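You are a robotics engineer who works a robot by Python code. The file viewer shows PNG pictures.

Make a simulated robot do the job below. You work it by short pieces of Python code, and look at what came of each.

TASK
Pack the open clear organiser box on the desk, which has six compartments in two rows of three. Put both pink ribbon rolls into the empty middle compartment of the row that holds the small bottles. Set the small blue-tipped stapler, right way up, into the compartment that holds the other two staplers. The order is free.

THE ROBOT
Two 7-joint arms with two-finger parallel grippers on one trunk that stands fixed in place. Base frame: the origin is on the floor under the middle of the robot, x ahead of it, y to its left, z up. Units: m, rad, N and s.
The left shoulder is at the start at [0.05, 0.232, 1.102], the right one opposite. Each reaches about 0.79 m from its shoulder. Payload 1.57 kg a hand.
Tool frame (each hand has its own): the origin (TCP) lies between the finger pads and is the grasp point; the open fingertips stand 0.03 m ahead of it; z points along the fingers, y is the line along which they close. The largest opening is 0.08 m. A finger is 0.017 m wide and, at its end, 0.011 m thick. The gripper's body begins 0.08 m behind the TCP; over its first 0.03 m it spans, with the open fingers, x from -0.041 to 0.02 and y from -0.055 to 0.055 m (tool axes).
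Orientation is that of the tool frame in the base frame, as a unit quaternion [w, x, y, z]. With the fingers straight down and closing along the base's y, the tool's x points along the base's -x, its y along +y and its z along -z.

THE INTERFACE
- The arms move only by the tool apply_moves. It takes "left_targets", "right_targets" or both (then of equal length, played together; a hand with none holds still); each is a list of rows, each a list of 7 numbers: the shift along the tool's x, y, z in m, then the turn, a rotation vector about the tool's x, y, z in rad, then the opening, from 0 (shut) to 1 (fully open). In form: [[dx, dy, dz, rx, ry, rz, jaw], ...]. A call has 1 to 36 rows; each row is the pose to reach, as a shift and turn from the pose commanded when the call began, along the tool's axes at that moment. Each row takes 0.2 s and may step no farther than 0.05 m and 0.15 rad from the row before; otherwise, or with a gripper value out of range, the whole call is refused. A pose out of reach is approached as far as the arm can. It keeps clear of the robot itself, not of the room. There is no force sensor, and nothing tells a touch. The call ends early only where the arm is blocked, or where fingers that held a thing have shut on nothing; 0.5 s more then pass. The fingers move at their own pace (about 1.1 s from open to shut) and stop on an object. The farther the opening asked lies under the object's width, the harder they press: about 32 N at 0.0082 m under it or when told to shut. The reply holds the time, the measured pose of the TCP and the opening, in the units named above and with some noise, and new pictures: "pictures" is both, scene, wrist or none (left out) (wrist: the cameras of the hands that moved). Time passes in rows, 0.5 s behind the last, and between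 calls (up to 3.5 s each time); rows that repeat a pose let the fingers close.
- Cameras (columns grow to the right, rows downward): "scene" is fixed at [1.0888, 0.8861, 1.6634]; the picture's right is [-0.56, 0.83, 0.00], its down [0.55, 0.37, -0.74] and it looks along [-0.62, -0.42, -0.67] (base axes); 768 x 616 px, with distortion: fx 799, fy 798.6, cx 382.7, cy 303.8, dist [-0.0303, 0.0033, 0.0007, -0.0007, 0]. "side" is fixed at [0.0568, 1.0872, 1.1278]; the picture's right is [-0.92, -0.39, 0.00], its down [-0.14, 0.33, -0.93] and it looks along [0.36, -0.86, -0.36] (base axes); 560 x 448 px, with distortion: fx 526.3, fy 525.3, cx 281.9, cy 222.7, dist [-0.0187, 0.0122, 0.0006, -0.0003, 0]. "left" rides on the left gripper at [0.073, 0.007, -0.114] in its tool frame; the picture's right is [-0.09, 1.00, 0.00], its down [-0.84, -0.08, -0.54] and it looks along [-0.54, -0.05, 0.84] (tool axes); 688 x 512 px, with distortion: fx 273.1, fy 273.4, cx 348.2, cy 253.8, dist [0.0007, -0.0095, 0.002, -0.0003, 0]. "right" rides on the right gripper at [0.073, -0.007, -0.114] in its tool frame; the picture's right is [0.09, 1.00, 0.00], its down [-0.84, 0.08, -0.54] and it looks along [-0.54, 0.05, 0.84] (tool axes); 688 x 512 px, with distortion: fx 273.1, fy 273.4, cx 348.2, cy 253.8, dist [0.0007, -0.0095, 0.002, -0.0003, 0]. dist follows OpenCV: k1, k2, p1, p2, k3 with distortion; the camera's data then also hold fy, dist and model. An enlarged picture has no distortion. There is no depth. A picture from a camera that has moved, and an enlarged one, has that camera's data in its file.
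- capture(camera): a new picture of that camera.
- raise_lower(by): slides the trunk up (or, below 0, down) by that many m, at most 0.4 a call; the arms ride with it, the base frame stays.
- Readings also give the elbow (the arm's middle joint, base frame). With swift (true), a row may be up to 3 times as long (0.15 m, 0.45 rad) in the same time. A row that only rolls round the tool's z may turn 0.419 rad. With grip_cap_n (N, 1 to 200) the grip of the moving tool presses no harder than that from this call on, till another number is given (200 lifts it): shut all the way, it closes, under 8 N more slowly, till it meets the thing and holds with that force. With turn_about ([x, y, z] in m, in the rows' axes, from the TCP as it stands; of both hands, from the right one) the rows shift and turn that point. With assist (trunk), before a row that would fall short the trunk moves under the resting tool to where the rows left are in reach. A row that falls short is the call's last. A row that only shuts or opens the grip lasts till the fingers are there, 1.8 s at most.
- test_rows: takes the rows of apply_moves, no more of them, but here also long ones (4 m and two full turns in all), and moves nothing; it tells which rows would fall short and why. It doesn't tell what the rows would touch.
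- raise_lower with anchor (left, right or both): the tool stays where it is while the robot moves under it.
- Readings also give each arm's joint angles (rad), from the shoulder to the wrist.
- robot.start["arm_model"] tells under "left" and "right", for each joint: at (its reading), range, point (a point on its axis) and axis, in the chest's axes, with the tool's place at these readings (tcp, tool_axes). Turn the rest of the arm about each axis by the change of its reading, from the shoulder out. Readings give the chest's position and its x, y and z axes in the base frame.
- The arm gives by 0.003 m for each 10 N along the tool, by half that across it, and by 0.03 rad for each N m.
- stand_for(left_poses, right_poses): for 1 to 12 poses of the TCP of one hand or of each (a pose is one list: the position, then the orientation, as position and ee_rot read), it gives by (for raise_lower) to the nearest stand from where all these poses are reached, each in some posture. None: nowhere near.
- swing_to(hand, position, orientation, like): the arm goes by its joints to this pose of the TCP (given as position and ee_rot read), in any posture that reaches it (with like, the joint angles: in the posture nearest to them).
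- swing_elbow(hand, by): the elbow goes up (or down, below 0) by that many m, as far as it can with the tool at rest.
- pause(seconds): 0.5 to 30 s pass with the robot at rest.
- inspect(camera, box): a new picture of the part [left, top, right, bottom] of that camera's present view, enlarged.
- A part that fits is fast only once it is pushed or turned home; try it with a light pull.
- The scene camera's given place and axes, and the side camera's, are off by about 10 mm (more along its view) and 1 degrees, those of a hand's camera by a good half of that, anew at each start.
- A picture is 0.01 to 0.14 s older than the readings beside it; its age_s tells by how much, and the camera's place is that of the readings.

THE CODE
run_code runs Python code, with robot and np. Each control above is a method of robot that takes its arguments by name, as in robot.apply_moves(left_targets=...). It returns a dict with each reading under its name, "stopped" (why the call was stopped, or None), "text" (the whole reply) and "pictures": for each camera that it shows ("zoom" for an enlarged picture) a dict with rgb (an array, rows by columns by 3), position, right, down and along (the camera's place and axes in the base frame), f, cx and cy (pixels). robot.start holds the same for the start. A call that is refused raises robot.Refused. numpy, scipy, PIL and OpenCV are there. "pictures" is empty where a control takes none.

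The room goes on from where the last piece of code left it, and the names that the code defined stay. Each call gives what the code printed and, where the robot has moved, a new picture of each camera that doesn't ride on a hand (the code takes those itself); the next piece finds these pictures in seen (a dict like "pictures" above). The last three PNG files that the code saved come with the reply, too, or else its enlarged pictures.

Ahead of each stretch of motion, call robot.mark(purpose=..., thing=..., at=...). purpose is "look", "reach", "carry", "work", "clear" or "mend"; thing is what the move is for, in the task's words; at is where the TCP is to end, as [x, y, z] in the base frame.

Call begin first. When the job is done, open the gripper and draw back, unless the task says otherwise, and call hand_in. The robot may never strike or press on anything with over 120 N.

Request:
begin()

```text
The code runs in /workdir/runs/start0.
clock: 0.0
left_position: [0.3209, 0.4121, 1.0171]
left_ee_rot: [0.0, 0.0, 1.0, 0.0]
left_width: 0.08
left_joint angles: [0.136, 1.817, 0.147, 1.993, 1.915, -1.723, 0.45]
left_elbow: [0.0586, 0.5166, 1.1769]
right_position: [0.4092, 0.0385, 1.0216]
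right_ee_rot: [0.0, 0.0, 1.0, 0.0]
right_width: 0.0799
right_joint angles: [1.716, 0.051, -1.314, 1.41, -1.464, 1.852, -1.749]
right_elbow: [0.3434, -0.2292, 1.1476]
trunk travel left (down, up): [-0.27, 0.173]
chest position: [0.0002, -0.0006, 1.1027]
chest axes: [[1.0, 0.0004, 0.0], [-0.0004, 1.0, 0.0], [0.0, 0.0, 1.0]]
at 0 s; pictures: scene, side
```

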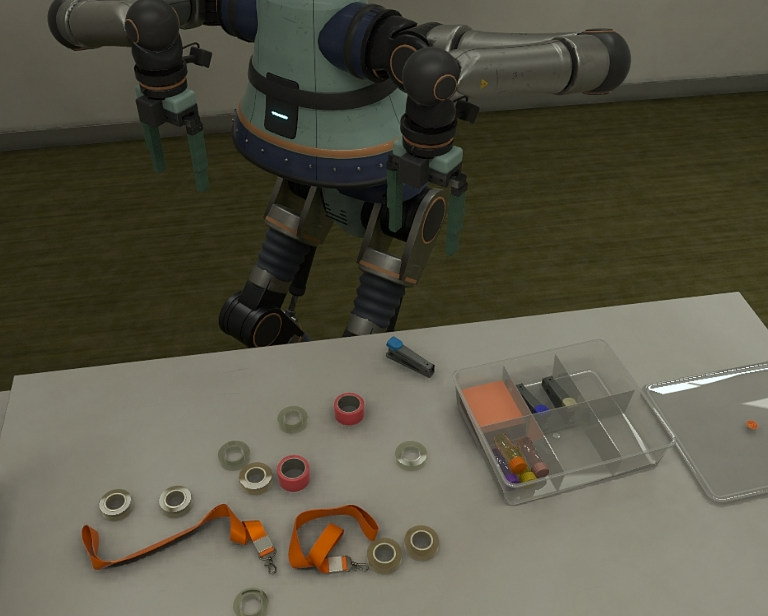

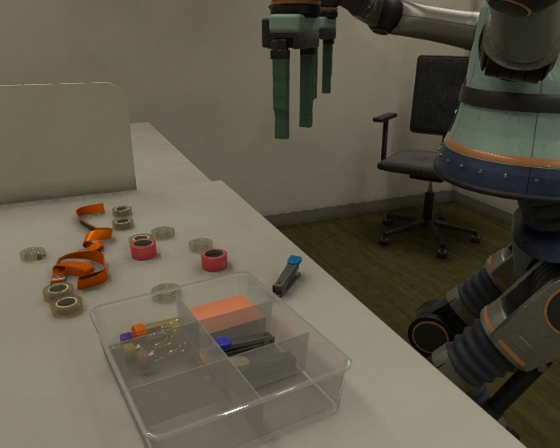

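```python
from PIL import Image
print(robot.start.keys())
print(robot.start['text'] if 'text' in robot.start else '')
for k,v in robot.start['pictures'].items():
    print(k,{a:b for a,b in v.items() if a!='rgb'})
print(robot.start['arm_model'])
z1=robot.inspect(camera='scene',box=[440,320,690,520])
print(z1['text'])
print({a:b for a,b in z1['pictures']['zoom'].items() if a!='rgb'})
Image.fromarray(z1['pictures']['zoom']['rgb']).save('z1.png')
cl=robot.capture(camera='left'); cr=robot.capture(camera='right')
print(cl['pictures'].keys())
Image.fromarray(cl['pictures']['left']['rgb']).save('l0.png')
Image.fromarray(cr['pictures']['right']['rgb']).save('r0.png')
```

```text
dict_keys(['stopped', 'text', 'clock', 'left_position', 'left_ee_rot', 'left_width', 'left_joint angles', 'left_elbow', 'right_position', 'right_ee_rot', 'right_width', 'right_joint angles', 'right_elbow', 'trunk travel left (down, up)', 'chest position', 'chest axes', 'pictures', 'arm_model'])
clock: 0.0
left_position: [0.3209, 0.4121, 1.0171]
left_ee_rot: [0.0, 0.0, 1.0, 0.0]
left_width: 0.08
left_joint angles: [0.136, 1.817, 0.147, 1.993, 1.915, -1.723, 0.45]
left_elbow: [0.0586, 0.5166, 1.1769]
right_position: [0.4092, 0.0385, 1.0216]
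right_ee_rot: [0.0, 0.0, 1.0, 0.0]
right_width: 0.0799
right_joint angles: [1.716, 0.051, -1.314, 1.41, -1.464, 1.852, -1.749]
right_elbow: [0.3434, -0.2292, 1.1476]
trunk travel left (down, up): [-0.27, 0.173]
chest position: [0.0002, -0.0006, 1.1027]
chest axes: [[1.0, 0.0004, 0.0], [-0.0004, 1.0, 0.0], [0.0, 0.0, 1.0]]
scene {'position': array([1.0888, 0.8861, 1.6634]), 'right': array([-0.558 ,  0.8298,  0.    ]), 'down': array([ 0.5546,  0.3729, -0.7439]), 'along': array([-0.6173, -0.4151, -0.6683]), 'f': 799.0, 'cx': 382.7, 'cy': 303.8, 'fy': 798.6, 'dist': array([-0.0303,  0.0033,  0.0007, -0.0007,  0.    ]), 'model': 'radial', 'age_s': 0.12}
right {'position': array([0.3358, 0.0317, 1.1344]), 'right': array([-9.230e-02,  9.957e-01, -7.000e-04]), 'down': array([0.8373, 0.078 , 0.5412]), 'along': array([ 0.539 ,  0.0494, -0.8409]), 'f': 273.1, 'cx': 348.2, 'cy': 253.8, 'fy': 273.4, 'dist': array([ 0.0007, -0.0095,  0.002 , -0.0003,  0.    ]), 'model': 'radial', 'age_s': 0.107}
left {'position': array([0.2482, 0.4188, 1.1318]), 'right': array([9.280e-02, 9.957e-01, 3.000e-04]), 'down': array([ 0.8374, -0.0783,  0.541 ]), 'along': array([ 0.5387, -0.0499, -0.841 ]), 'f': 273.1, 'cx': 348.2, 'cy': 253.8, 'fy': 273.4, 'dist': array([ 0.0007, -0.0095,  0.002 , -0.0003,  0.    ]), 'model': 'radial', 'age_s': 0.124}
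side {'position': array([0.0568, 1.0872, 1.1278]), 'right': array([-0.9217, -0.3878,  0.    ]), 'down': array([-0.1383,  0.3286, -0.9343]), 'along': array([ 0.3623, -0.8612, -0.3565]), 'f': 526.3, 'cx': 281.9, 'cy': 222.7, 'fy': 525.3, 'dist': array([-0.0187,  0.0122,  0.0006, -0.0003,  0.    ]), 'model': 'radial', 'age_s': 0.127}
{'left': {'at': [0.13561, 1.81706, 0.14626, 1.99317, 1.91393, -1.72194, 0.45029], 'range': [[-1.15192, 2.96706], [-0.40143, 2.56563], [-2.56563, 2.56563], [0.03491, 2.51327], [-2.86234, 2.86234], [-2.00713, 2.00713], [-3.00197, 3.00197]], 'point': [[0.05, 0.1677, 0.0], [0.05, 0.2321, 0.0], [0.0471, 0.3178, 0.0213], [0.0595, 0.517, 0.0766], [0.148, 0.4952, 0.097], [0.3205, 0.4119, 0.1262], [0.3205, 0.4119, 0.0712]], 'axis': [[0.0, -1.0, 0.0], [0.9908, 0.0, 0.1352], [0.033, -0.9698, -0.2415], [0.2741, 0.2412, -0.931], [-0.8902, 0.43, -0.1507], [-0.4349, -0.9005, 0.0], [-0.0001, 0.0001, 1.0]], 'slides': [False, False, False, False, False, False, False], 'tcp': [0.3205, 0.4118, -0.0838], 'tool_axes': [[-1.0, -0.0003, -0.0001], [-0.0003, 1.0, -0.0001], [0.0001, -0.0001, -1.0]]}, 'right': {'at': [1.71636, 0.05044, -1.31476, 1.41023, -1.46451, 1.85197, -1.74847], 'range': [[-1.15192, 2.96706], [-0.40143, 2.56563], [-2.56563, 2.56563], [0.03491, 2.51327], [-2.86234, 2.86234], [-2.00713, 2.00713], [-3.00197, 3.00197]], 'point': [[0.05, -0.1677, 0.0], [0.05, -0.2321, 0.0], [0.1373, -0.2365, 0.0128], [0.3412, -0.2276, 0.0478], [0.3762, -0.1455, 0.0752], [0.409, 0.0378, 0.1289], [0.409, 0.0378, 0.0739]], 'axis': [[0.0, -1.0, 0.0], [0.1451, 0.0, -0.9894], [0.9882, -0.0504, 0.1449], [-0.153, -0.2529, 0.9553], [0.1694, 0.9457, 0.2775], [-0.9843, 0.1763, 0.0001], [-0.0001, 0.0001, -1.0]], 'slides': [False, False, False, False, False, False, False], 'tcp': [0.409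, 0.0378, -0.0811], 'tool_axes': [[-1.0, -0.0004, 0.0001], [-0.0004, 1.0, 0.0001], [-0.0001, 0.0001, -1.0]]}}
3.04 times; it has an f, cx and cy of its own
{'position': array([1.0888, 0.8861, 1.6634]), 'right': array([-0.558 ,  0.8298,  0.    ]), 'down': array([ 0.5546,  0.3729, -0.7439]), 'along': array([-0.6173, -0.4151, -0.6683]), 'f': 2432.5, 'cx': -174.5, 'cy': -48.9, 'age_s': 0.12}
dict_keys(['left'])
at 0 s; pictures: z1.png, l0.png, r0.png
```

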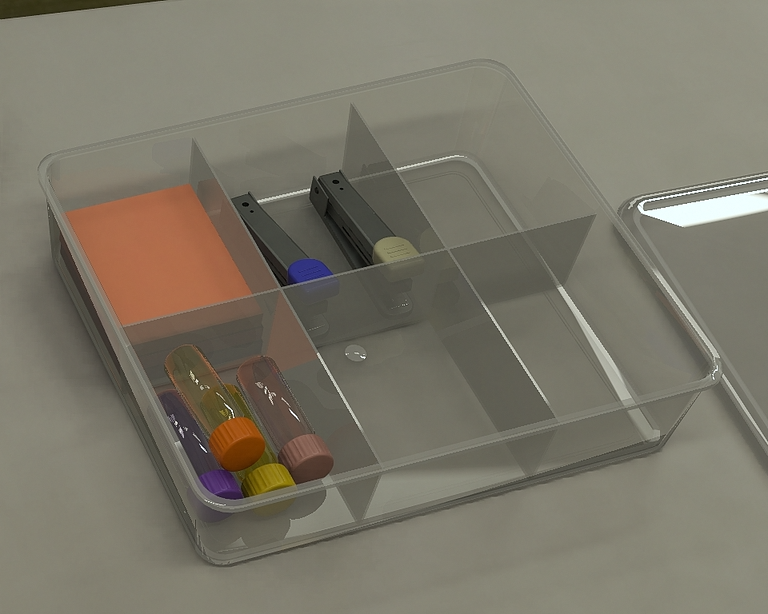

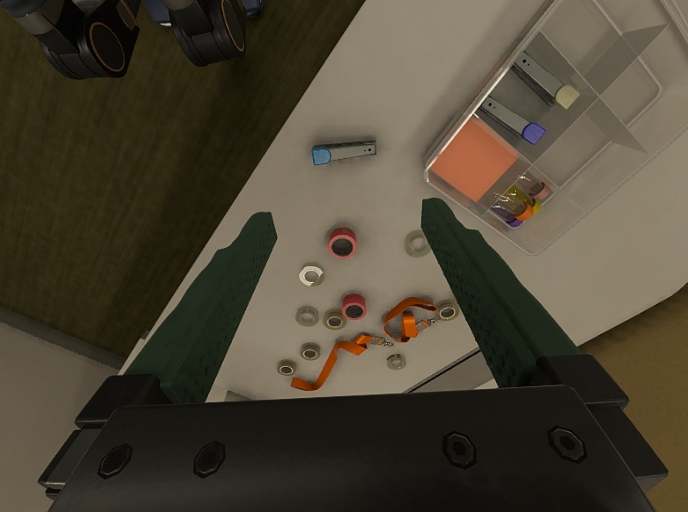

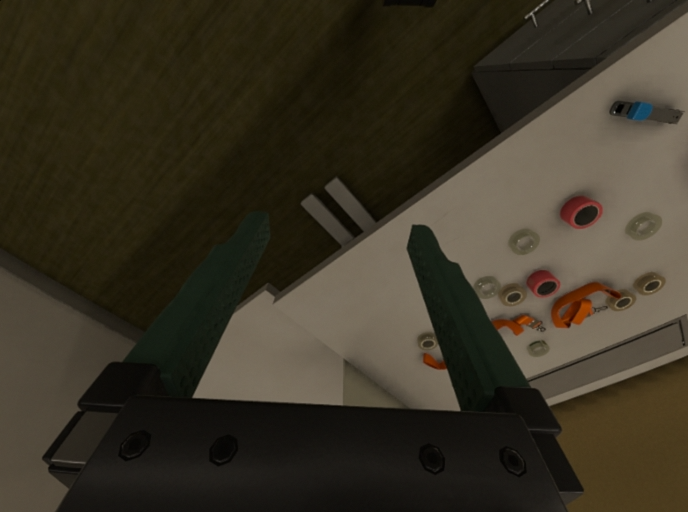

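```python
import cv2
def ray(p,u,v):
    K=np.array([[p['f'],0,p['cx']],[0,p.get('fy',p['f']),p['cy']],[0,0,1]])
    d=np.array(p.get('dist',np.zeros(5)),float)
    x,y=cv2.undistortPoints(np.array([[[u,v]]],float),K,d)[0,0]
    r=x*np.array(p['right'])+y*np.array(p['down'])+np.array(p['along'])
    return np.array(p['position']),r/np.linalg.norm(r)
def proj(p,P):
    P=np.atleast_2d(np.array(P,float))-np.array(p['position'])
    Q=np.stack([P@p['right'],P@p['down'],P@p['along']],1)
    K=np.array([[p['f'],0,p['cx']],[0,p.get('fy',p['f']),p['cy']],[0,0,1]])
    d=np.array(p.get('dist',np.zeros(5)),float)
    return cv2.projectPoints(Q,np.zeros(3),np.zeros(3),K,d)[0][:,0]
def onz(p,u,v,z):
    o,r=ray(p,u,v); return o+r*(z-o[2])/r[2]
def tri(obs):
    A=np.zeros((3,3));b=np.zeros(3);rs=[]
    for p,u,v in obs:
        o,r=ray(p,u,v);M=np.eye(3)-np.outer(r,r);A+=M;b+=M@o;rs.append((o,M))
    X=np.linalg.solve(A,b)
    return X,[round(float(np.linalg.norm(M@(X-o))),4) for o,M in rs]
def zoom(cam,box,name):
    z=robot.inspect(camera=cam,box=box)['pictures']['zoom']
    Image.fromarray(z['rgb']).save(name+'.png'); return z
np.set_printoptions(precision=4,suppress=True)
S0=robot.start['pictures']['scene'];D0=robot.start['pictures']['side'];L0=cl['pictures']['left'];R0=cr['pictures']['right']
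Zs_box=z1['pictures']['zoom']
Zs_a=zoom('scene',[320,325,448,435],'a')
Zd_a=zoom('side',[190,230,320,310],'b')
Zl_a=zoom('left',[290,110,405,195],'c')
```

```text
at 0 s; pictures: a.png, b.png, c.png
```

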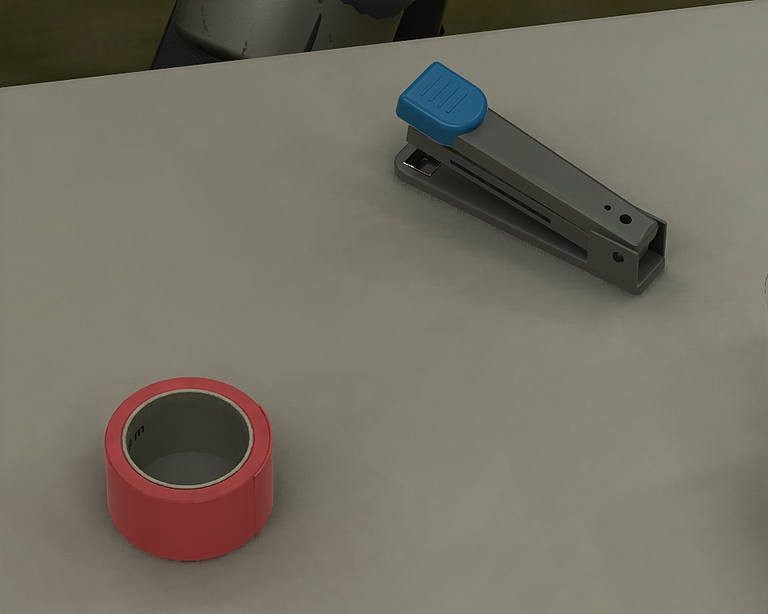

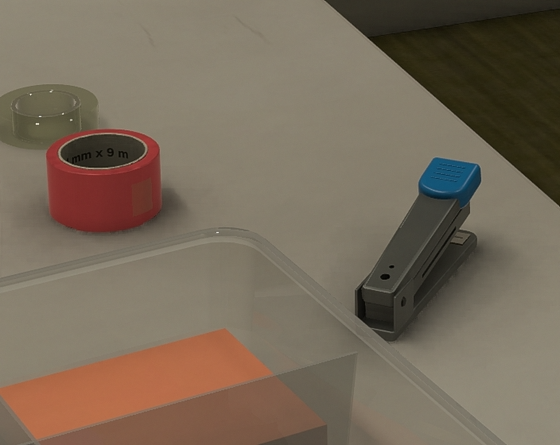

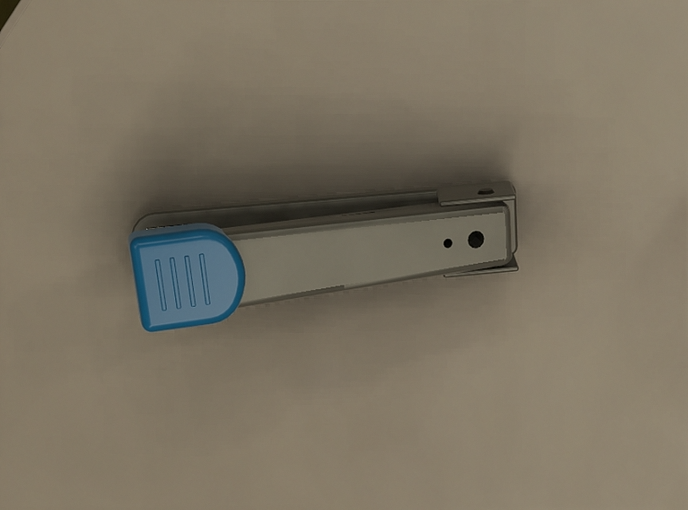

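```python
Zd_box=zoom('side',[80,255,360,448],'a')
Zl_box=zoom('left',[410,0,688,260],'b')
Zl_r=zoom('left',[270,215,470,385],'c')
```

```text
at 0 s; pictures: a.png, b.png, c.png
```

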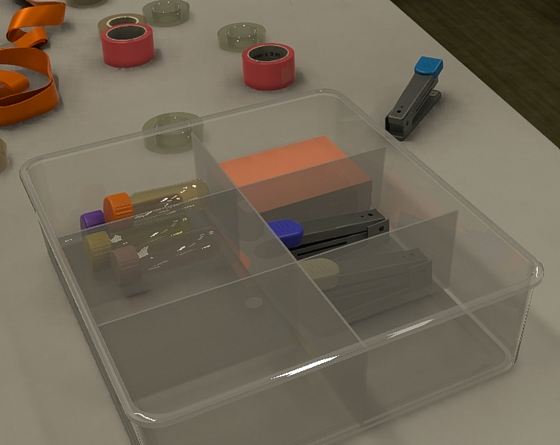

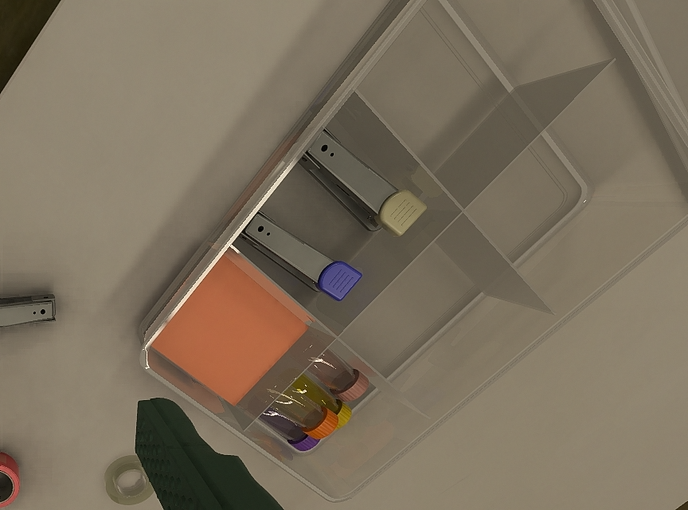

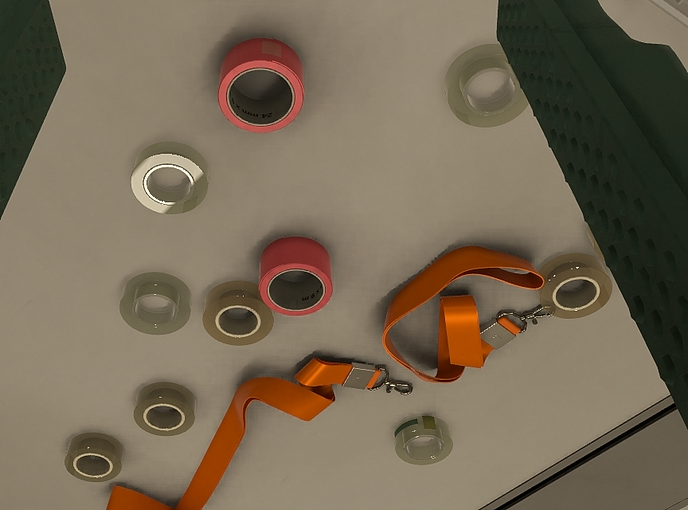

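```python
obs={
'hole':[(Zs_a,625.5,219),(Zd_a,385,276.5),(Zl_a,476,239.5)],
'hole2':[(Zs_a,607.5,207.5),(Zd_a,391.5,266.5),(Zl_a,448,243.5)],
'pad':[(Zs_a,443,96),(Zd_a,450,171),(Zl_a,183,282)],
'roll1':[(Zs_a,188.5,438.5),(Zd_a,103.5,150.5),(Zl_r,261,95)],
'roll2':[(S0,293.5,466.5),(Zd_box,126,32),(Zl_r,296,290)],
'x1':[(Zs_box,280,287),(Zd_box,238,187),(Zl_box,337,340)],
'x2':[(Zs_box,447,249),(Zd_box,297,262),(Zl_box,463,211)],
'n2':[(Zs_box,352,103),(Zd_box,458,210),(Zl_box,356,92)],
'n1':[(Zs_box,193,139),(Zd_box,385,148),(Zl_box,232,246)],
'e2':[(Zs_box,596,215),(Zd_box,366,349),(Zl_box,615,59)],
'e1':[(Zs_box,124,326),(Zd_box,194,134),(Zl_box,243,432)],
'f2':[(Zs_box,555,421),(Zd_box,98,325),(Zl_box,553,314)],
'f1':[(Zs_box,381,469),(Zd_box,58,238),(Zl_box,430,417)],
'padB':[(Zs_box,312,269),(Zd_box,285,226),(Zl_box,341,280)],
'padC':[(Zs_box,396,247),(Zd_box,320,265),(Zl_box,404,213)],
'holeB':[(Zs_box,245,205),(Zd_box,371,214),(Zl_box,261,229)],
'holeC':[(Zs_box,335,182),(Zl_box,324.5,148)],
}
for k,o in obs.items(): print(k,*tri(o))
Zs_b=zoom('scene',[200,390,380,510],'a')
Zr_a=zoom('right',[460,80,688,330],'b')
Zs_c=zoom('scene',[490,345,620,455],'c')
```

```text
hole [0.3296 0.4482 0.7607] [0.0124, 0.0064, 0.0088]
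hole2 [0.3296 0.4422 0.7619] [0.0125, 0.0063, 0.0089]
pad [0.3292 0.3863 0.7755] [0.0129, 0.0055, 0.0098]
roll1 [0.4682 0.398  0.7656] [0.0109, 0.0043, 0.0086]
roll2 [0.6061 0.4043 0.767 ] [0.0089, 0.002, 0.0082]
x1 [0.3569 0.6394 0.7952] [0.0116, 0.0099, 0.0045]
x2 [0.2885 0.6938 0.7945] [0.0129, 0.0117, 0.004]
n2 [0.2261 0.6154 0.7954] [0.0129, 0.0107, 0.0058]
n1 [0.294  0.5615 0.7942] [0.0115, 0.0087, 0.0058]
e2 [0.2263 0.7436 0.795 ] [0.0146, 0.0131, 0.0044]
e1 [0.4194 0.5896 0.7941] [0.0119, 0.008, 0.0067]
f2 [0.355  0.7742 0.7943] [0.0125, 0.0121, 0.0015]
f1 [0.4226 0.7214 0.7938] [0.0116, 0.0111, 0.0017]
padB [0.3235 0.6426 0.7781] [0.0117, 0.0099, 0.0045]
padC [0.2875 0.6701 0.7786] [0.0121, 0.0108, 0.0039]
holeB [0.2907 0.5917 0.7631] [0.0128, 0.0101, 0.0059]
holeC [0.2462 0.6283 0.746 ] [0.0037, 0.0037]
at 0 s; pictures: a.png, b.png, c.png
```

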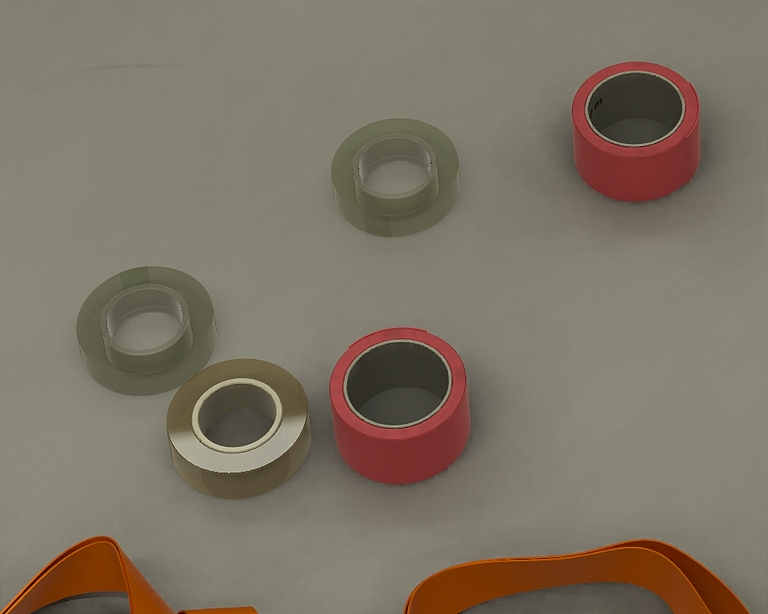

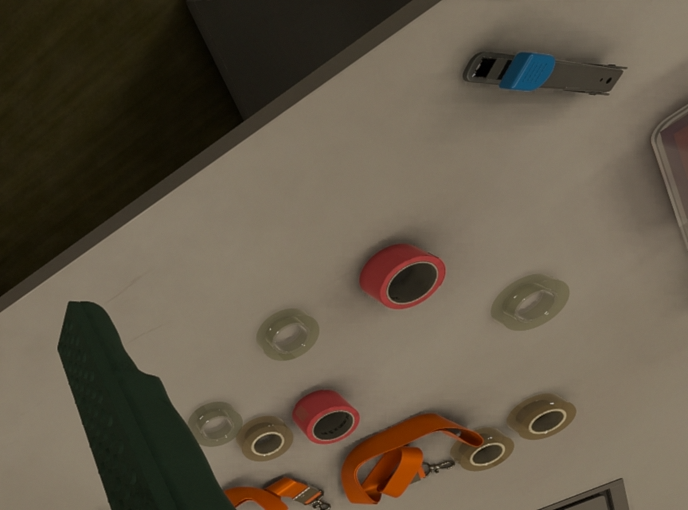

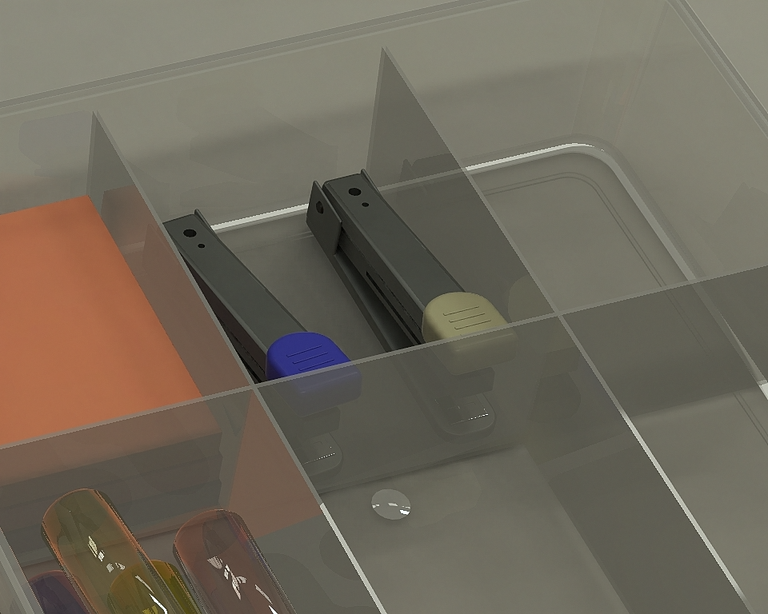

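```python
Zs_f=zoom('scene',[365,170,493,272],'a')
Zd_f=zoom('side',[250,60,360,148],'b')
Zl_f=zoom('left',[220,160,480,330],'c')
```

```text
at 0 s; pictures: a.png, b.png, c.png
```

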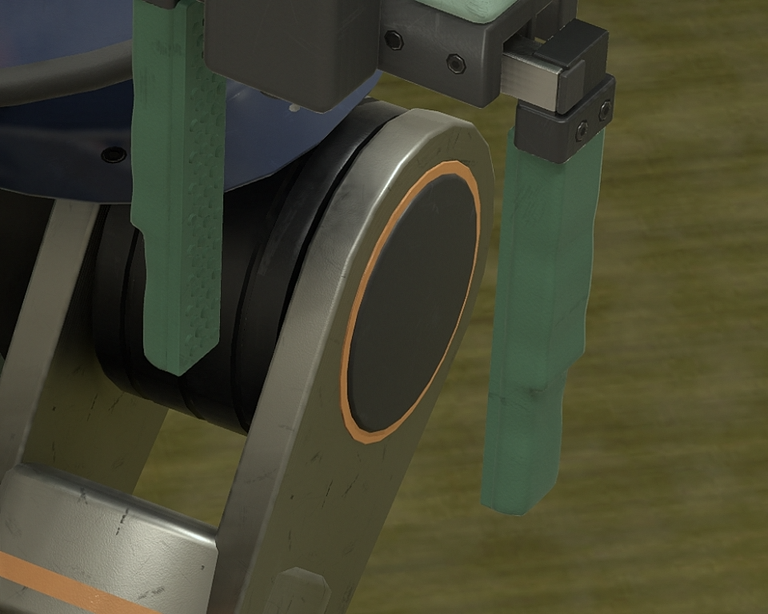

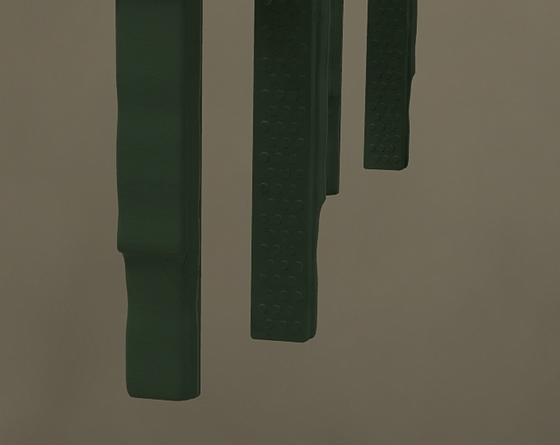

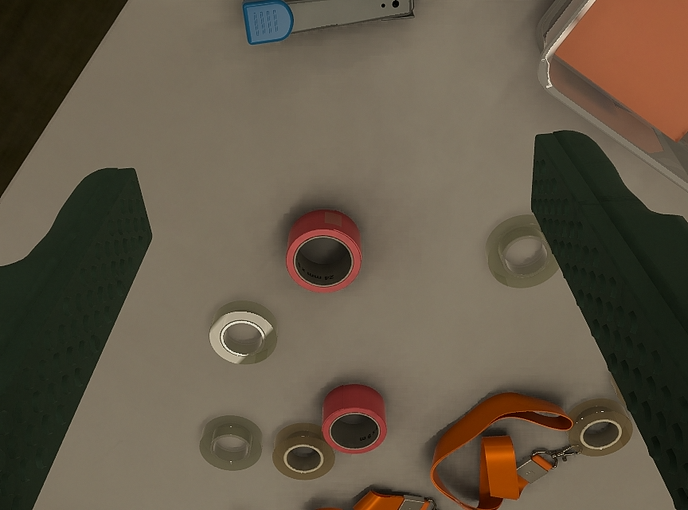

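```python
PL=np.array([0.3209,0.4121,1.0175]);PR=np.array([0.4092,0.0385,1.0212])
for nm,P in (('L',PL),('R',PR)):
  for sy in (-1,1):
    for sx in (-1,1):
        X=P+[sx*0.0085,sy*0.04,-0.03]
        print(nm,sx,sy,proj(Zs_f,X),proj(Zd_f,X),proj(Zl_f,X),proj(S0,X),proj(R0,X))
Zs_g=zoom('scene',[120,110,248,212],'a')
Zr_f=zoom('right',[220,170,480,340],'b')
for z in (Zl_a,Zl_box,Zl_r,Zl_f,L0): print(z['position'],z['along'],z['right'])
```

```text
L -1 -1 [[133.7837 304.4156]] [[308.8373 336.1798]] [[154.1174 184.6358]] [[387.3795 220.4788]] [[692.6046 184.442 ]]
L 1 -1 [[ 93.9978 339.5927]] [[253.3813 331.9522]] [[171.0236 251.0845]] [[380.7422 226.3389]] [[767.6226 185.0874]]
L -1 1 [[420.5967 417.9941]] [[204.223  388.5731]] [[521.5936 152.9281]] [[435.2298 239.4222]] [[314.574  264.6919]]
L 1 1 [[382.345  455.3154]] [[144.2015 383.463 ]] [[518.3219 222.7765]] [[428.8534 245.6392]] [[537.5163 235.0924]]
R -1 -1 [[-1252.6089   -14.7931]] [[414.0099 160.3645]] [[-978.0753  554.0742]] [[156.6133 167.6642]] [[279.0525 208.0906]]
R 1 -1 [[-1301.0364    14.8637]] [[375.4699 158.44  ]] [[-920.8192  587.6587]] [[148.5735 172.6104]] [[280.2868 234.5163]]
R -1 1 [[-1027.1374    80.805 ]] [[351.7319 183.4126]] [[-738.0585  538.3547]] [[193.983  183.4403]] [[418.6407 220.0475]]
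R 1 1 [[-1074.9326   112.1202]] [[311.0245 181.2262]] [[-689.4963  573.1666]] [[186.0336 188.6621]] [[412.2338 245.1911]]
[0.2482 0.4188 1.1318] [ 0.5387 -0.0499 -0.841 ] [0.0928 0.9957 0.0003]
[0.2482 0.4188 1.1318] [ 0.5387 -0.0499 -0.841 ] [0.0928 0.9957 0.0003]
[0.2482 0.4188 1.1318] [ 0.5387 -0.0499 -0.841 ] [0.0928 0.9957 0.0003]
[0.2482 0.4188 1.1318] [ 0.5387 -0.0499 -0.841 ] [0.0928 0.9957 0.0003]
[0.2482 0.4188 1.1318] [ 0.5387 -0.0499 -0.841 ] [0.0928 0.9957 0.0003]
at 0 s; pictures: a.png, b.png
```

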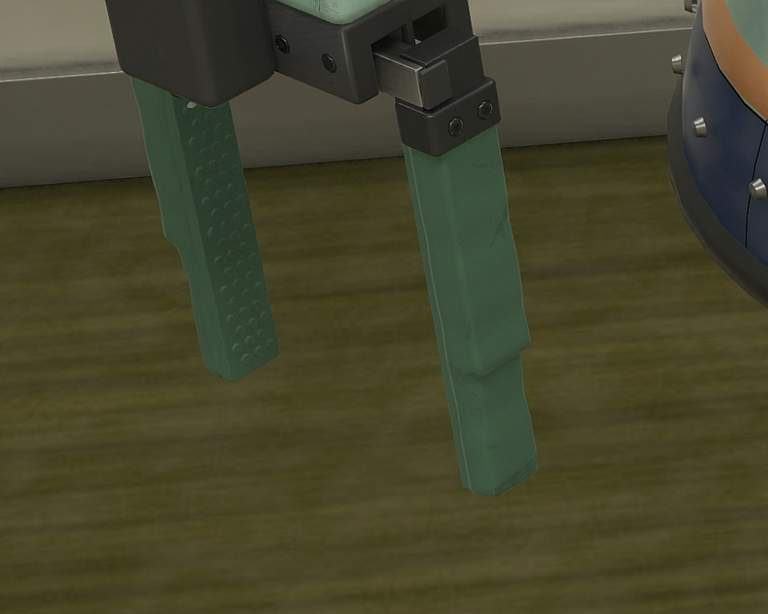

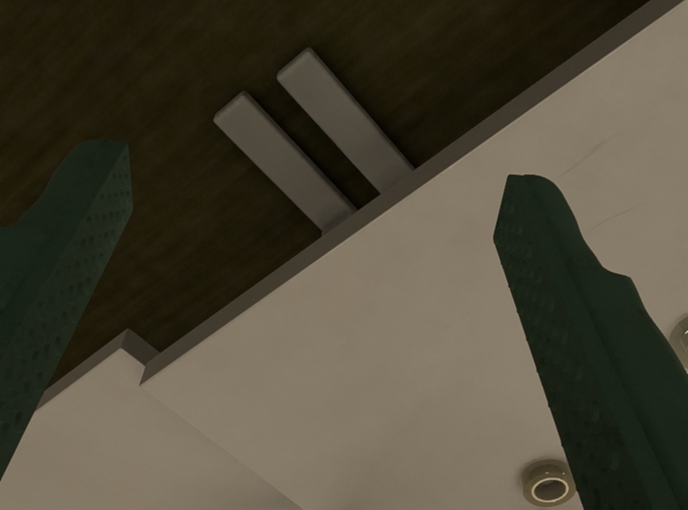

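```python
from scipy.optimize import least_squares
from scipy.spatial.transform import Rotation as Rot
for z in (S0,Zs_box,Zs_a,Zs_b,Zs_c,Zs_f,Zs_g): z['cam']='scene'
for z in (D0,Zd_box,Zd_a,Zd_f): z['cam']='side'
for z in (L0,Zl_box,Zl_a,Zl_r,Zl_f): z['cam']='left'
for z in (R0,Zr_a,Zr_f): z['cam']='right'
def zoom(cam,box,name):
    z=robot.inspect(camera=cam,box=box)['pictures']['zoom']; z['cam']=cam
    Image.fromarray(z['rgb']).save(name+'.png'); return z
def tip(P,sx,sy): return P+[sx*0.0083,sy*0.04,-0.03]
known=[(tip(PL,-1,-1),Zs_f,219,343),(tip(PL,1,-1),Zs_f,180,376),(tip(PL,1,1),Zs_f,481,503),
(tip(PL,-1,-1),Zd_f,305,342),(tip(PL,1,-1),Zd_f,251,338),(tip(PL,-1,1),Zd_f,201,396),
(tip(PL,-1,-1),Zl_f,134,168),(tip(PL,1,-1),Zl_f,152,238),(tip(PL,-1,1),Zl_f,535,135),(tip(PL,1,1),Zl_f,531,209),
(tip(PR,-1,-1),Zs_g,279,354),(tip(PR,1,-1),Zs_g,232,381),(tip(PR,1,1),Zs_g,463,487),
(tip(PR,-1,-1),Zd_f,402,170),(tip(PR,1,-1),Zd_f,364,168),(tip(PR,-1,1),Zd_f,339,193),
(tip(PR,-1,-1),Zr_f,128,142),(tip(PR,1,-1),Zr_f,132,210),(tip(PR,-1,1),Zr_f,509,175),(tip(PR,1,1),Zr_f,493,240)]
obs['hole'].append((Zr_a,609,79.5)); obs['pad'].append((Zr_a,535,71)); obs['roll1'].append((Zr_a,413,283))
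obs['roll2']=[(Zs_b,398.5,384),(Zd_box,126,32),(Zl_r,296,290),(Zr_a,333,426)]
obs['tan']=[(Zs_b,237.5,415.5),(Zl_r,237.5,321),(Zr_a,267,443),(Zd_box,122,21)]
obs['holeB']=[(Zs_c,190,233),(Zd_box,371,214),(Zl_box,261,229)]
obs['holeC']=[(Zs_c,355,191.5),(Zl_box,324.5,148)]
obs['x1'][0]=(Zs_c,253,386);obs['x2'][0]=(Zs_c,558,314);obs['n1'][0]=(Zs_c,94,112);obs['n2'][0]=(Zs_c,384,47)
obs['n1']=obs['n1'][:2]
obs['tan2']=[(S0,421.5,540),(Zl_r,575,293),(Zr_a,547,422)]
obs['t3']=[(S0,175,498),(Zl_r,164,416)]
obs['t4']=[(S0,115,501.5),(Zl_r,93,465),(R0,428,344)]
cams=['scene','side','left','right']
def corr(p,c):
    R=np.stack([p['right'],p['down'],p['along']],1)
    U,_,Vt=np.linalg.svd(R);R=U@Vt
    R2=R@Rot.from_rotvec(c[3:]).as_matrix()
    q=dict(p);q['position']=np.array(p['position'])+R@c[:3];q['right'],q['down'],q['along']=R2.T
    return q
def sig(p):
    base={'scene':799,'side':526,'left':273,'right':273}[p['cam']]
    return max(1.2,0.35*p['f']/base)
def BA(obs,known,flat=()):
    keys=list(obs)
    X0=np.array([tri(obs[k])[0] for k in keys])
    def f(x):
        C=dict(zip(cams,x[:24].reshape(4,6)));X=dict(zip(keys,x[24:].reshape(-1,3)));r=[];cache={}
        def cp(p):
            if id(p) not in cache: cache[id(p)]=corr(p,C[p['cam']])
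            return cache[id(p)]
        for k in keys:
            for p,u,v in obs[k]: r+=list((proj(cp(p),X[k])[0]-[u,v])/sig(p))
        for P,p,u,v in known: r+=list((proj(cp(p),P)[0]-[u,v])/2.5)
        for c in cams:
            s=np.array([.008,.008,.02,.015,.015,.015])*(1 if c in('scene','side') else .6)
            r+=list(C[c]/s)
        for g in flat:
            zz=np.array([X[k][2] for k in g]); r+=list((zz-zz.mean())/0.0005)
        return np.array(r)
    s=least_squares(f,np.r_[np.zeros(24),X0.ravel()],loss='soft_l1',x_scale=0.01)
    return dict(zip(cams,s.x[:24].reshape(4,6))),dict(zip(keys,s.x[24:].reshape(-1,3))),s
flat=[('x1','x2','n1','n2','e1','e2','f1','f2'),('roll1','roll2')]
C,X,s=BA(obs,known,flat)
for c in C: print(c,C[c])
cc=lambda p:corr(p,C[p['cam']])
for k in X: print(k,X[k],[np.round(proj(cc(p),X[k])[0]-[u,v],1).tolist() for p,u,v in obs[k]])
for P,p,u,v in known: print(p['cam'],np.round(proj(cc(p),P)[0]-[u,v],1))
```

```text
scene [-0.0042 -0.0089  0.0335  0.0027 -0.013  -0.0169]
side [-0.0074  0.0011  0.0144  0.0072  0.0112  0.0035]
left [ 0.0009  0.0016  0.0112 -0.0024 -0.0003 -0.0083]
right [ 0.0045 -0.0032  0.0048 -0.0032  0.0004  0.0032]
hole [0.3331 0.4375 0.769 ] [[0.0, 0.2], [0.2, -0.1], [0.1, 0.4], [-0.0, -0.3]]
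hole2 [0.3331 0.4316 0.7701] [[0.0, 0.1], [0.2, -0.0], [0.0, 0.1]]
pad [0.3332 0.3771 0.7826] [[0.5, -1.9], [-1.5, 1.4], [-1.0, -0.1], [0.1, 0.3]]
roll1 [0.4681 0.3903 0.774 ] [[0.8, -0.3], [-0.1, 0.3], [-0.2, 2.0], [-0.2, -1.0]]
roll2 [0.6024 0.398  0.7741] [[-0.2, 0.1], [0.2, 0.4], [0.0, 0.4], [0.2, -0.8]]
x1 [0.358  0.6228 0.8022] [[-0.8, 0.3], [-0.7, 0.6], [-0.2, -1.9]]
x2 [0.292  0.6744 0.8018] [[-0.7, -0.1], [0.2, 0.3], [0.6, 0.3]]
n2 [0.2321 0.5974 0.8022] [[0.2, 1.1], [-1.4, 0.1], [-1.1, -2.2]]
n1 [0.2976 0.5454 0.8017] [[0.3, 0.6], [0.3, -0.8]]
e2 [0.2316 0.7222 0.8016] [[-0.3, -1.2], [0.4, 0.5], [0.7, 1.5]]
e1 [0.4179 0.5757 0.8018] [[-1.4, 0.3], [-0.2, -0.3], [1.9, -3.2]]
f2 [0.3555 0.7538 0.8016] [[0.8, 0.1], [1.1, -0.4], [0.0, 1.6]]
f1 [0.421  0.7033 0.8016] [[0.9, -1.2], [-0.3, 0.2], [-0.9, 1.7]]
padB [0.3259 0.6253 0.7862] [[0.1, 0.8], [0.3, -0.9], [-0.0, -0.4]]
padC [0.2909 0.6515 0.7863] [[0.4, 0.8], [-0.3, -1.4], [-0.5, -1.2]]
holeB [0.2945 0.576  0.7718] [[-0.3, -0.7], [-0.4, 0.5], [0.1, -0.0]]
holeC [0.2553 0.605  0.7712] [[-0.4, 0.2], [0.2, -0.1]]
tan [0.6356 0.3591 0.7642] [[-0.3, 0.0], [-0.0, 0.2], [0.6, 0.3], [0.7, 0.8]]
tan2 [0.5849 0.5494 0.8046] [[-26.9, -38.4], [1.6, -1.8], [-0.8, 23.9]]
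t3 [0.7232 0.2984 0.7641] [[0.6, 0.5], [-0.3, 0.2]]
t4 [0.7728 0.2387 0.7645] [[0.4, 0.5], [-0.4, -0.0], [0.2, 0.4]]
scene [ 3.4 -0.4]
scene [2.  1.5]
scene [-2.9 -0.6]
side [0.5 0.4]
side [-0.8  0.4]
side [ 1.  -1.4]
left [ 3. -1.]
left [ 3.2 -0.4]
left [-2.1  0.7]
left [-2.7  1. ]
scene [ 1.3 -0.1]
scene [-0.3  1.7]
scene [-4.4 -1.6]
side [-0.  -0.8]
side [-0.1 -0.6]
side [ 1.5 -1.3]
right [-0.4  0.2]
right [0.8 1.8]
right [-0.1 -1.8]
right [-0.2 -0.6]
at 0 s; pictures: none, as the robot has not moved
```

```python
obs.pop('tan2')
C,X,s=BA(obs,known,flat)
for c in C: print(c,C[c])
for k in X: print(k,X[k])
# roll dims
zt=X['roll1'][2]
print('roll dia',np.linalg.norm(onz(cc(Zs_a),105,440,zt)-onz(cc(Zs_a),272,440,zt)), np.linalg.norm(onz(cc(Zs_b),330,384,zt)-onz(cc(Zs_b),467,384,zt)))
print('inner',np.linalg.norm(onz(cc(Zs_a),126,440,zt)-onz(cc(Zs_a),251,440,zt)))
f=onz(cc(Zs_a),188,503,zt)
for h in (0.022,0.024,0.026): print(h,proj(cc(Zs_a),f-[0,0,h]),'obs 560')
# ortho views
def ortho(p,cx,cy,z,ang,w=0.16,h=0.16,res=0.00025):
    u=np.array([np.cos(ang),np.sin(ang),0]);v=np.array([-np.sin(ang),np.cos(ang),0])
    a=np.arange(-w/2,w/2,res);b=np.arange(h/2,-h/2,-res)
    A,B=np.meshgrid(a,b);P=np.array([cx,cy,z])+A[...,None]*u+B[...,None]*v
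    Q=P-p['position'];zz=Q@p['along'];x=Q@p['right']/zz;y=Q@p['down']/zz
    if 'dist' in p:
        k1,k2,p1,p2,k3=p['dist'];r2=x*x+y*y;kk=1+k1*r2+k2*r2*r2
        x,y=x*kk+2*p1*x*y+p2*(r2+2*x*x),y*kk+p1*(r2+2*y*y)+2*p2*x*y
    im=cv2.remap(p['rgb'],(x*p['f']+p['cx']).astype('f4'),(y*p.get('fy',p['f'])+p['cy']).astype('f4'),cv2.INTER_CUBIC)
    return im
ub=(X['f1']-X['n1']+X['f2']-X['n2']);ub[2]=0;ub/=np.linalg.norm(ub);vb=np.array([-ub[1],ub[0],0])
angb=np.arctan2(ub[1],ub[0]);print('box ang',np.degrees(angb), np.degrees(np.arctan2(*(X['e2']-X['e1'])[1::-1])))
Ob=(X['x1']+X['x2'])/2
for k in X: print(k,np.round([(X[k]-Ob)@ub,(X[k]-Ob)@vb,X[k][2]],4))
Zl_c=zoom('left',[475,35,595,155],'a')
Zd_c=zoom('side',[200,315,310,400],'b')
Image.fromarray(ortho(cc(Zl_c),*(Ob-0.05*ub)[:2],0.786,angb,w=0.16,h=0.12,res=0.0002)).save('c.png')
```

```text
scene [-0.0039 -0.0087  0.0333  0.0028 -0.0132 -0.0169]
side [-0.0077  0.0009  0.0142  0.0069  0.0115  0.0035]
left [ 0.0007  0.0016  0.0111 -0.0025 -0.0001 -0.0074]
right [ 0.0045 -0.0033  0.005  -0.0036  0.0009  0.0023]
hole [0.333  0.4375 0.769 ]
hole2 [0.3331 0.4316 0.7701]
pad [0.3331 0.3771 0.7825]
roll1 [0.4681 0.3904 0.774 ]
roll2 [0.6024 0.398  0.7741]
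x1 [0.3581 0.6229 0.8022]
x2 [0.2921 0.6746 0.8018]
n2 [0.2322 0.5975 0.8023]
n1 [0.2976 0.5456 0.8018]
e2 [0.2317 0.7223 0.8017]
e1 [0.4179 0.5758 0.8019]
f2 [0.3556 0.754  0.8017]
f1 [0.4211 0.7034 0.8017]
padB [0.326  0.6255 0.7863]
padC [0.291  0.6516 0.7864]
holeB [0.2945 0.5761 0.7718]
holeC [0.2554 0.6051 0.7713]
tan [0.6356 0.3592 0.7641]
t3 [0.7233 0.2982 0.764 ]
t4 [0.7727 0.2385 0.7645]
roll dia 0.04307000394846372 0.04290955717672488
inner 0.03223802678888283
0.022 [[190.088  558.7333]] obs 560
0.024 [[190.2752 563.7296]] obs 560
0.026 [[190.4619 568.7142]] obs 560
box ang 51.85122088418582 141.79614106696417
hole [-0.1612 -0.1367  0.769 ]
hole2 [-0.1658 -0.1404  0.7701]
pad [-0.2087 -0.1741  0.7825]
roll1 [-0.1149 -0.2721  0.774 ]
roll2 [-0.0259 -0.3729  0.7741]
x1 [ 0.0001 -0.0419  0.8022]
x2 [-0.0001  0.0419  0.8018]
n2 [-0.0977  0.0414  0.8023]
n1 [-0.0981 -0.0421  0.8018]
e2 [0.0002 0.1189 0.8017]
e1 [-0.     -0.1181  0.8019]
f2 [0.1016 0.041  0.8017]
f1 [ 0.1023 -0.0417  0.8017]
padB [-0.0177 -0.0151  0.7863]
padC [-0.0188  0.0286  0.7864]
holeB [-0.076  -0.0208  0.7718]
holeC [-0.0774  0.0279  0.7713]
tan [-0.036  -0.4231  0.7641]
t3 [-0.0297 -0.5297  0.764 ]
t4 [-0.0461 -0.6054  0.7645]
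at 0 s; pictures: a.png, b.png, c.png
```

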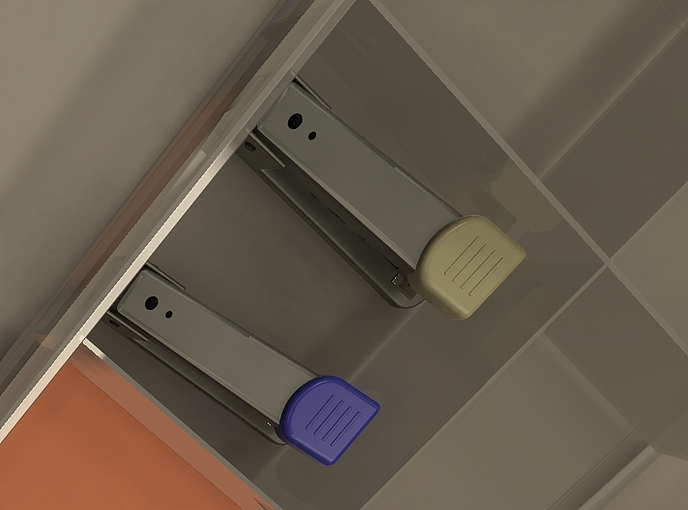

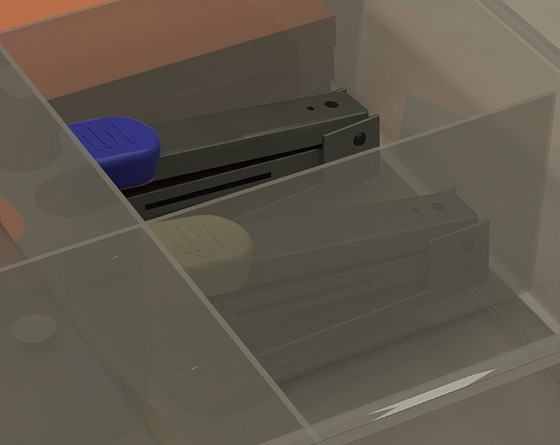

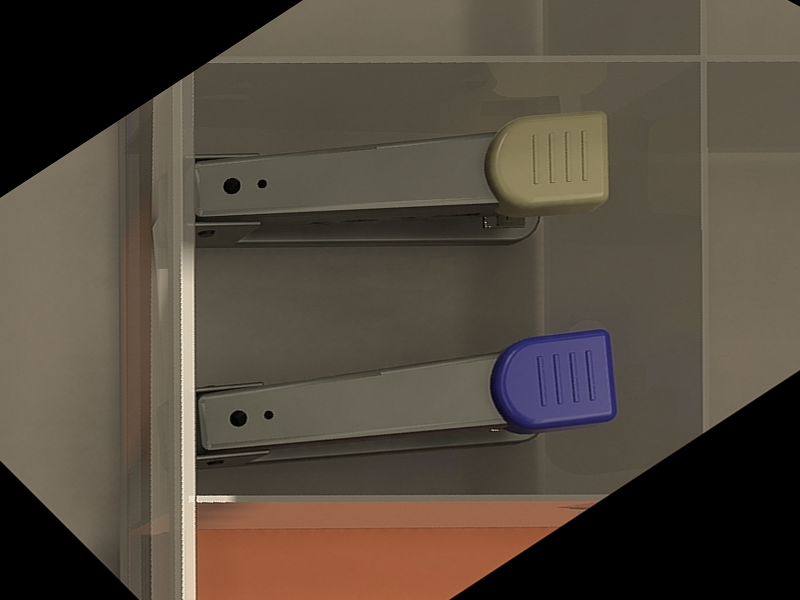

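```python
def planeview(p,O,u,v,w,h,res,grid=0.005):
    O,u,v=map(lambda a:np.array(a,float),(O,u,v))
    a=np.arange(-w/2,w/2,res);b=np.arange(h/2,-h/2,-res)
    A,B=np.meshgrid(a,b);P=O+A[...,None]*u+B[...,None]*v
    Q=P-p['position'];zz=Q@p['along'];x=Q@p['right']/zz;y=Q@p['down']/zz
    if 'dist' in p:
        k1,k2,p1,p2,k3=p['dist'];r2=x*x+y*y;kk=1+k1*r2+k2*r2*r2
        x,y=x*kk+2*p1*x*y+p2*(r2+2*x*x),y*kk+p1*(r2+2*y*y)+2*p2*x*y
    im=cv2.remap(p['rgb'],(x*p['f']+p['cx']).astype('f4'),(y*p.get('fy',p['f'])+p['cy']).astype('f4'),cv2.INTER_CUBIC)
    im=np.clip(im*1.4,0,255).astype('u1')
    if grid:
        ov=im.copy()
        for g in np.arange(-60,61):
            i=int(round((g*grid+w/2)/res));j=int(round((h/2-g*grid)/res))
            col=(255,255,0) if g==0 else (255,255,255)
            cv2.line(ov,(i,0),(i,im.shape[0]),col,1);cv2.line(ov,(0,j),(im.shape[1],j),col,1)
        im=cv2.addWeighted(ov,.25,im,.75,0)
        for g in np.arange(-60,61,2):
            i=int(round((g*grid+w/2)/res));j=int(round((h/2-g*grid)/res))
            cv2.putText(im,str(int(round(g*grid*1000))),(i+1,11),0,.38,(255,255,0));cv2.putText(im,str(int(round(g*grid*1000))),(1,j-1),0,.38,(255,255,0))
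    return im
Image.fromarray(planeview(cc(Zs_f),PL+[0.0085,0,-0.0],[0,1,0],[0,0,1],0.14,0.09,0.00015)).save('a.png')
Image.fromarray(planeview(cc(Zs_a),[0.333+0.009,0.405,0.77],[0,1,0],[0,0,1],0.10,0.06,0.00011)).save('b.png')
Image.fromarray(planeview(cc(Zl_a),[0.333,0.405,0.782],[0,1,0],[-1,0,0],0.10,0.06,0.00011)).save('c.png')
def bx(P): return np.round([(P-Ob)@ub,(P-Ob)@vb,P[2]],4)
for uv in [(527,476),(361,523),(566,283)]: print(bx(onz(cc(Zs_box),*uv,0.753)))
print('clear tape',onz(cc(Zs_b),395,166,0.762),onz(cc(S0),411,452,0.762))
print('tan dia',np.linalg.norm(onz(cc(Zs_b),167,416,.764)-onz(cc(Zs_b),309,416,.764)))
print('rim corners',tri([(cc(Zs_box),44,163),(cc(Zd_box),325,90),(cc(Zl_box),143,360)]),tri([(cc(Zs_box),213,510),(cc(Zd_box),23,165),(cc(Zl_box),337,502)]))
```

```text
[0.0945 0.0417 0.753 ]
[ 0.0961 -0.0403  0.753 ]
[-0.0004  0.115   0.753 ]
clear tape [0.5276 0.3329 0.762 ] [0.4812 0.5065 0.762 ]
tan dia 0.04458173500598471
rim corners (array([0.3604, 0.499 , 0.8093]), [0.0009, 0.0016, 0.0011]) (array([0.4847, 0.6558, 0.8066]), [0.0008, 0.0005, 0.0007])
at 0 s; pictures: a.png, b.png, c.png
```

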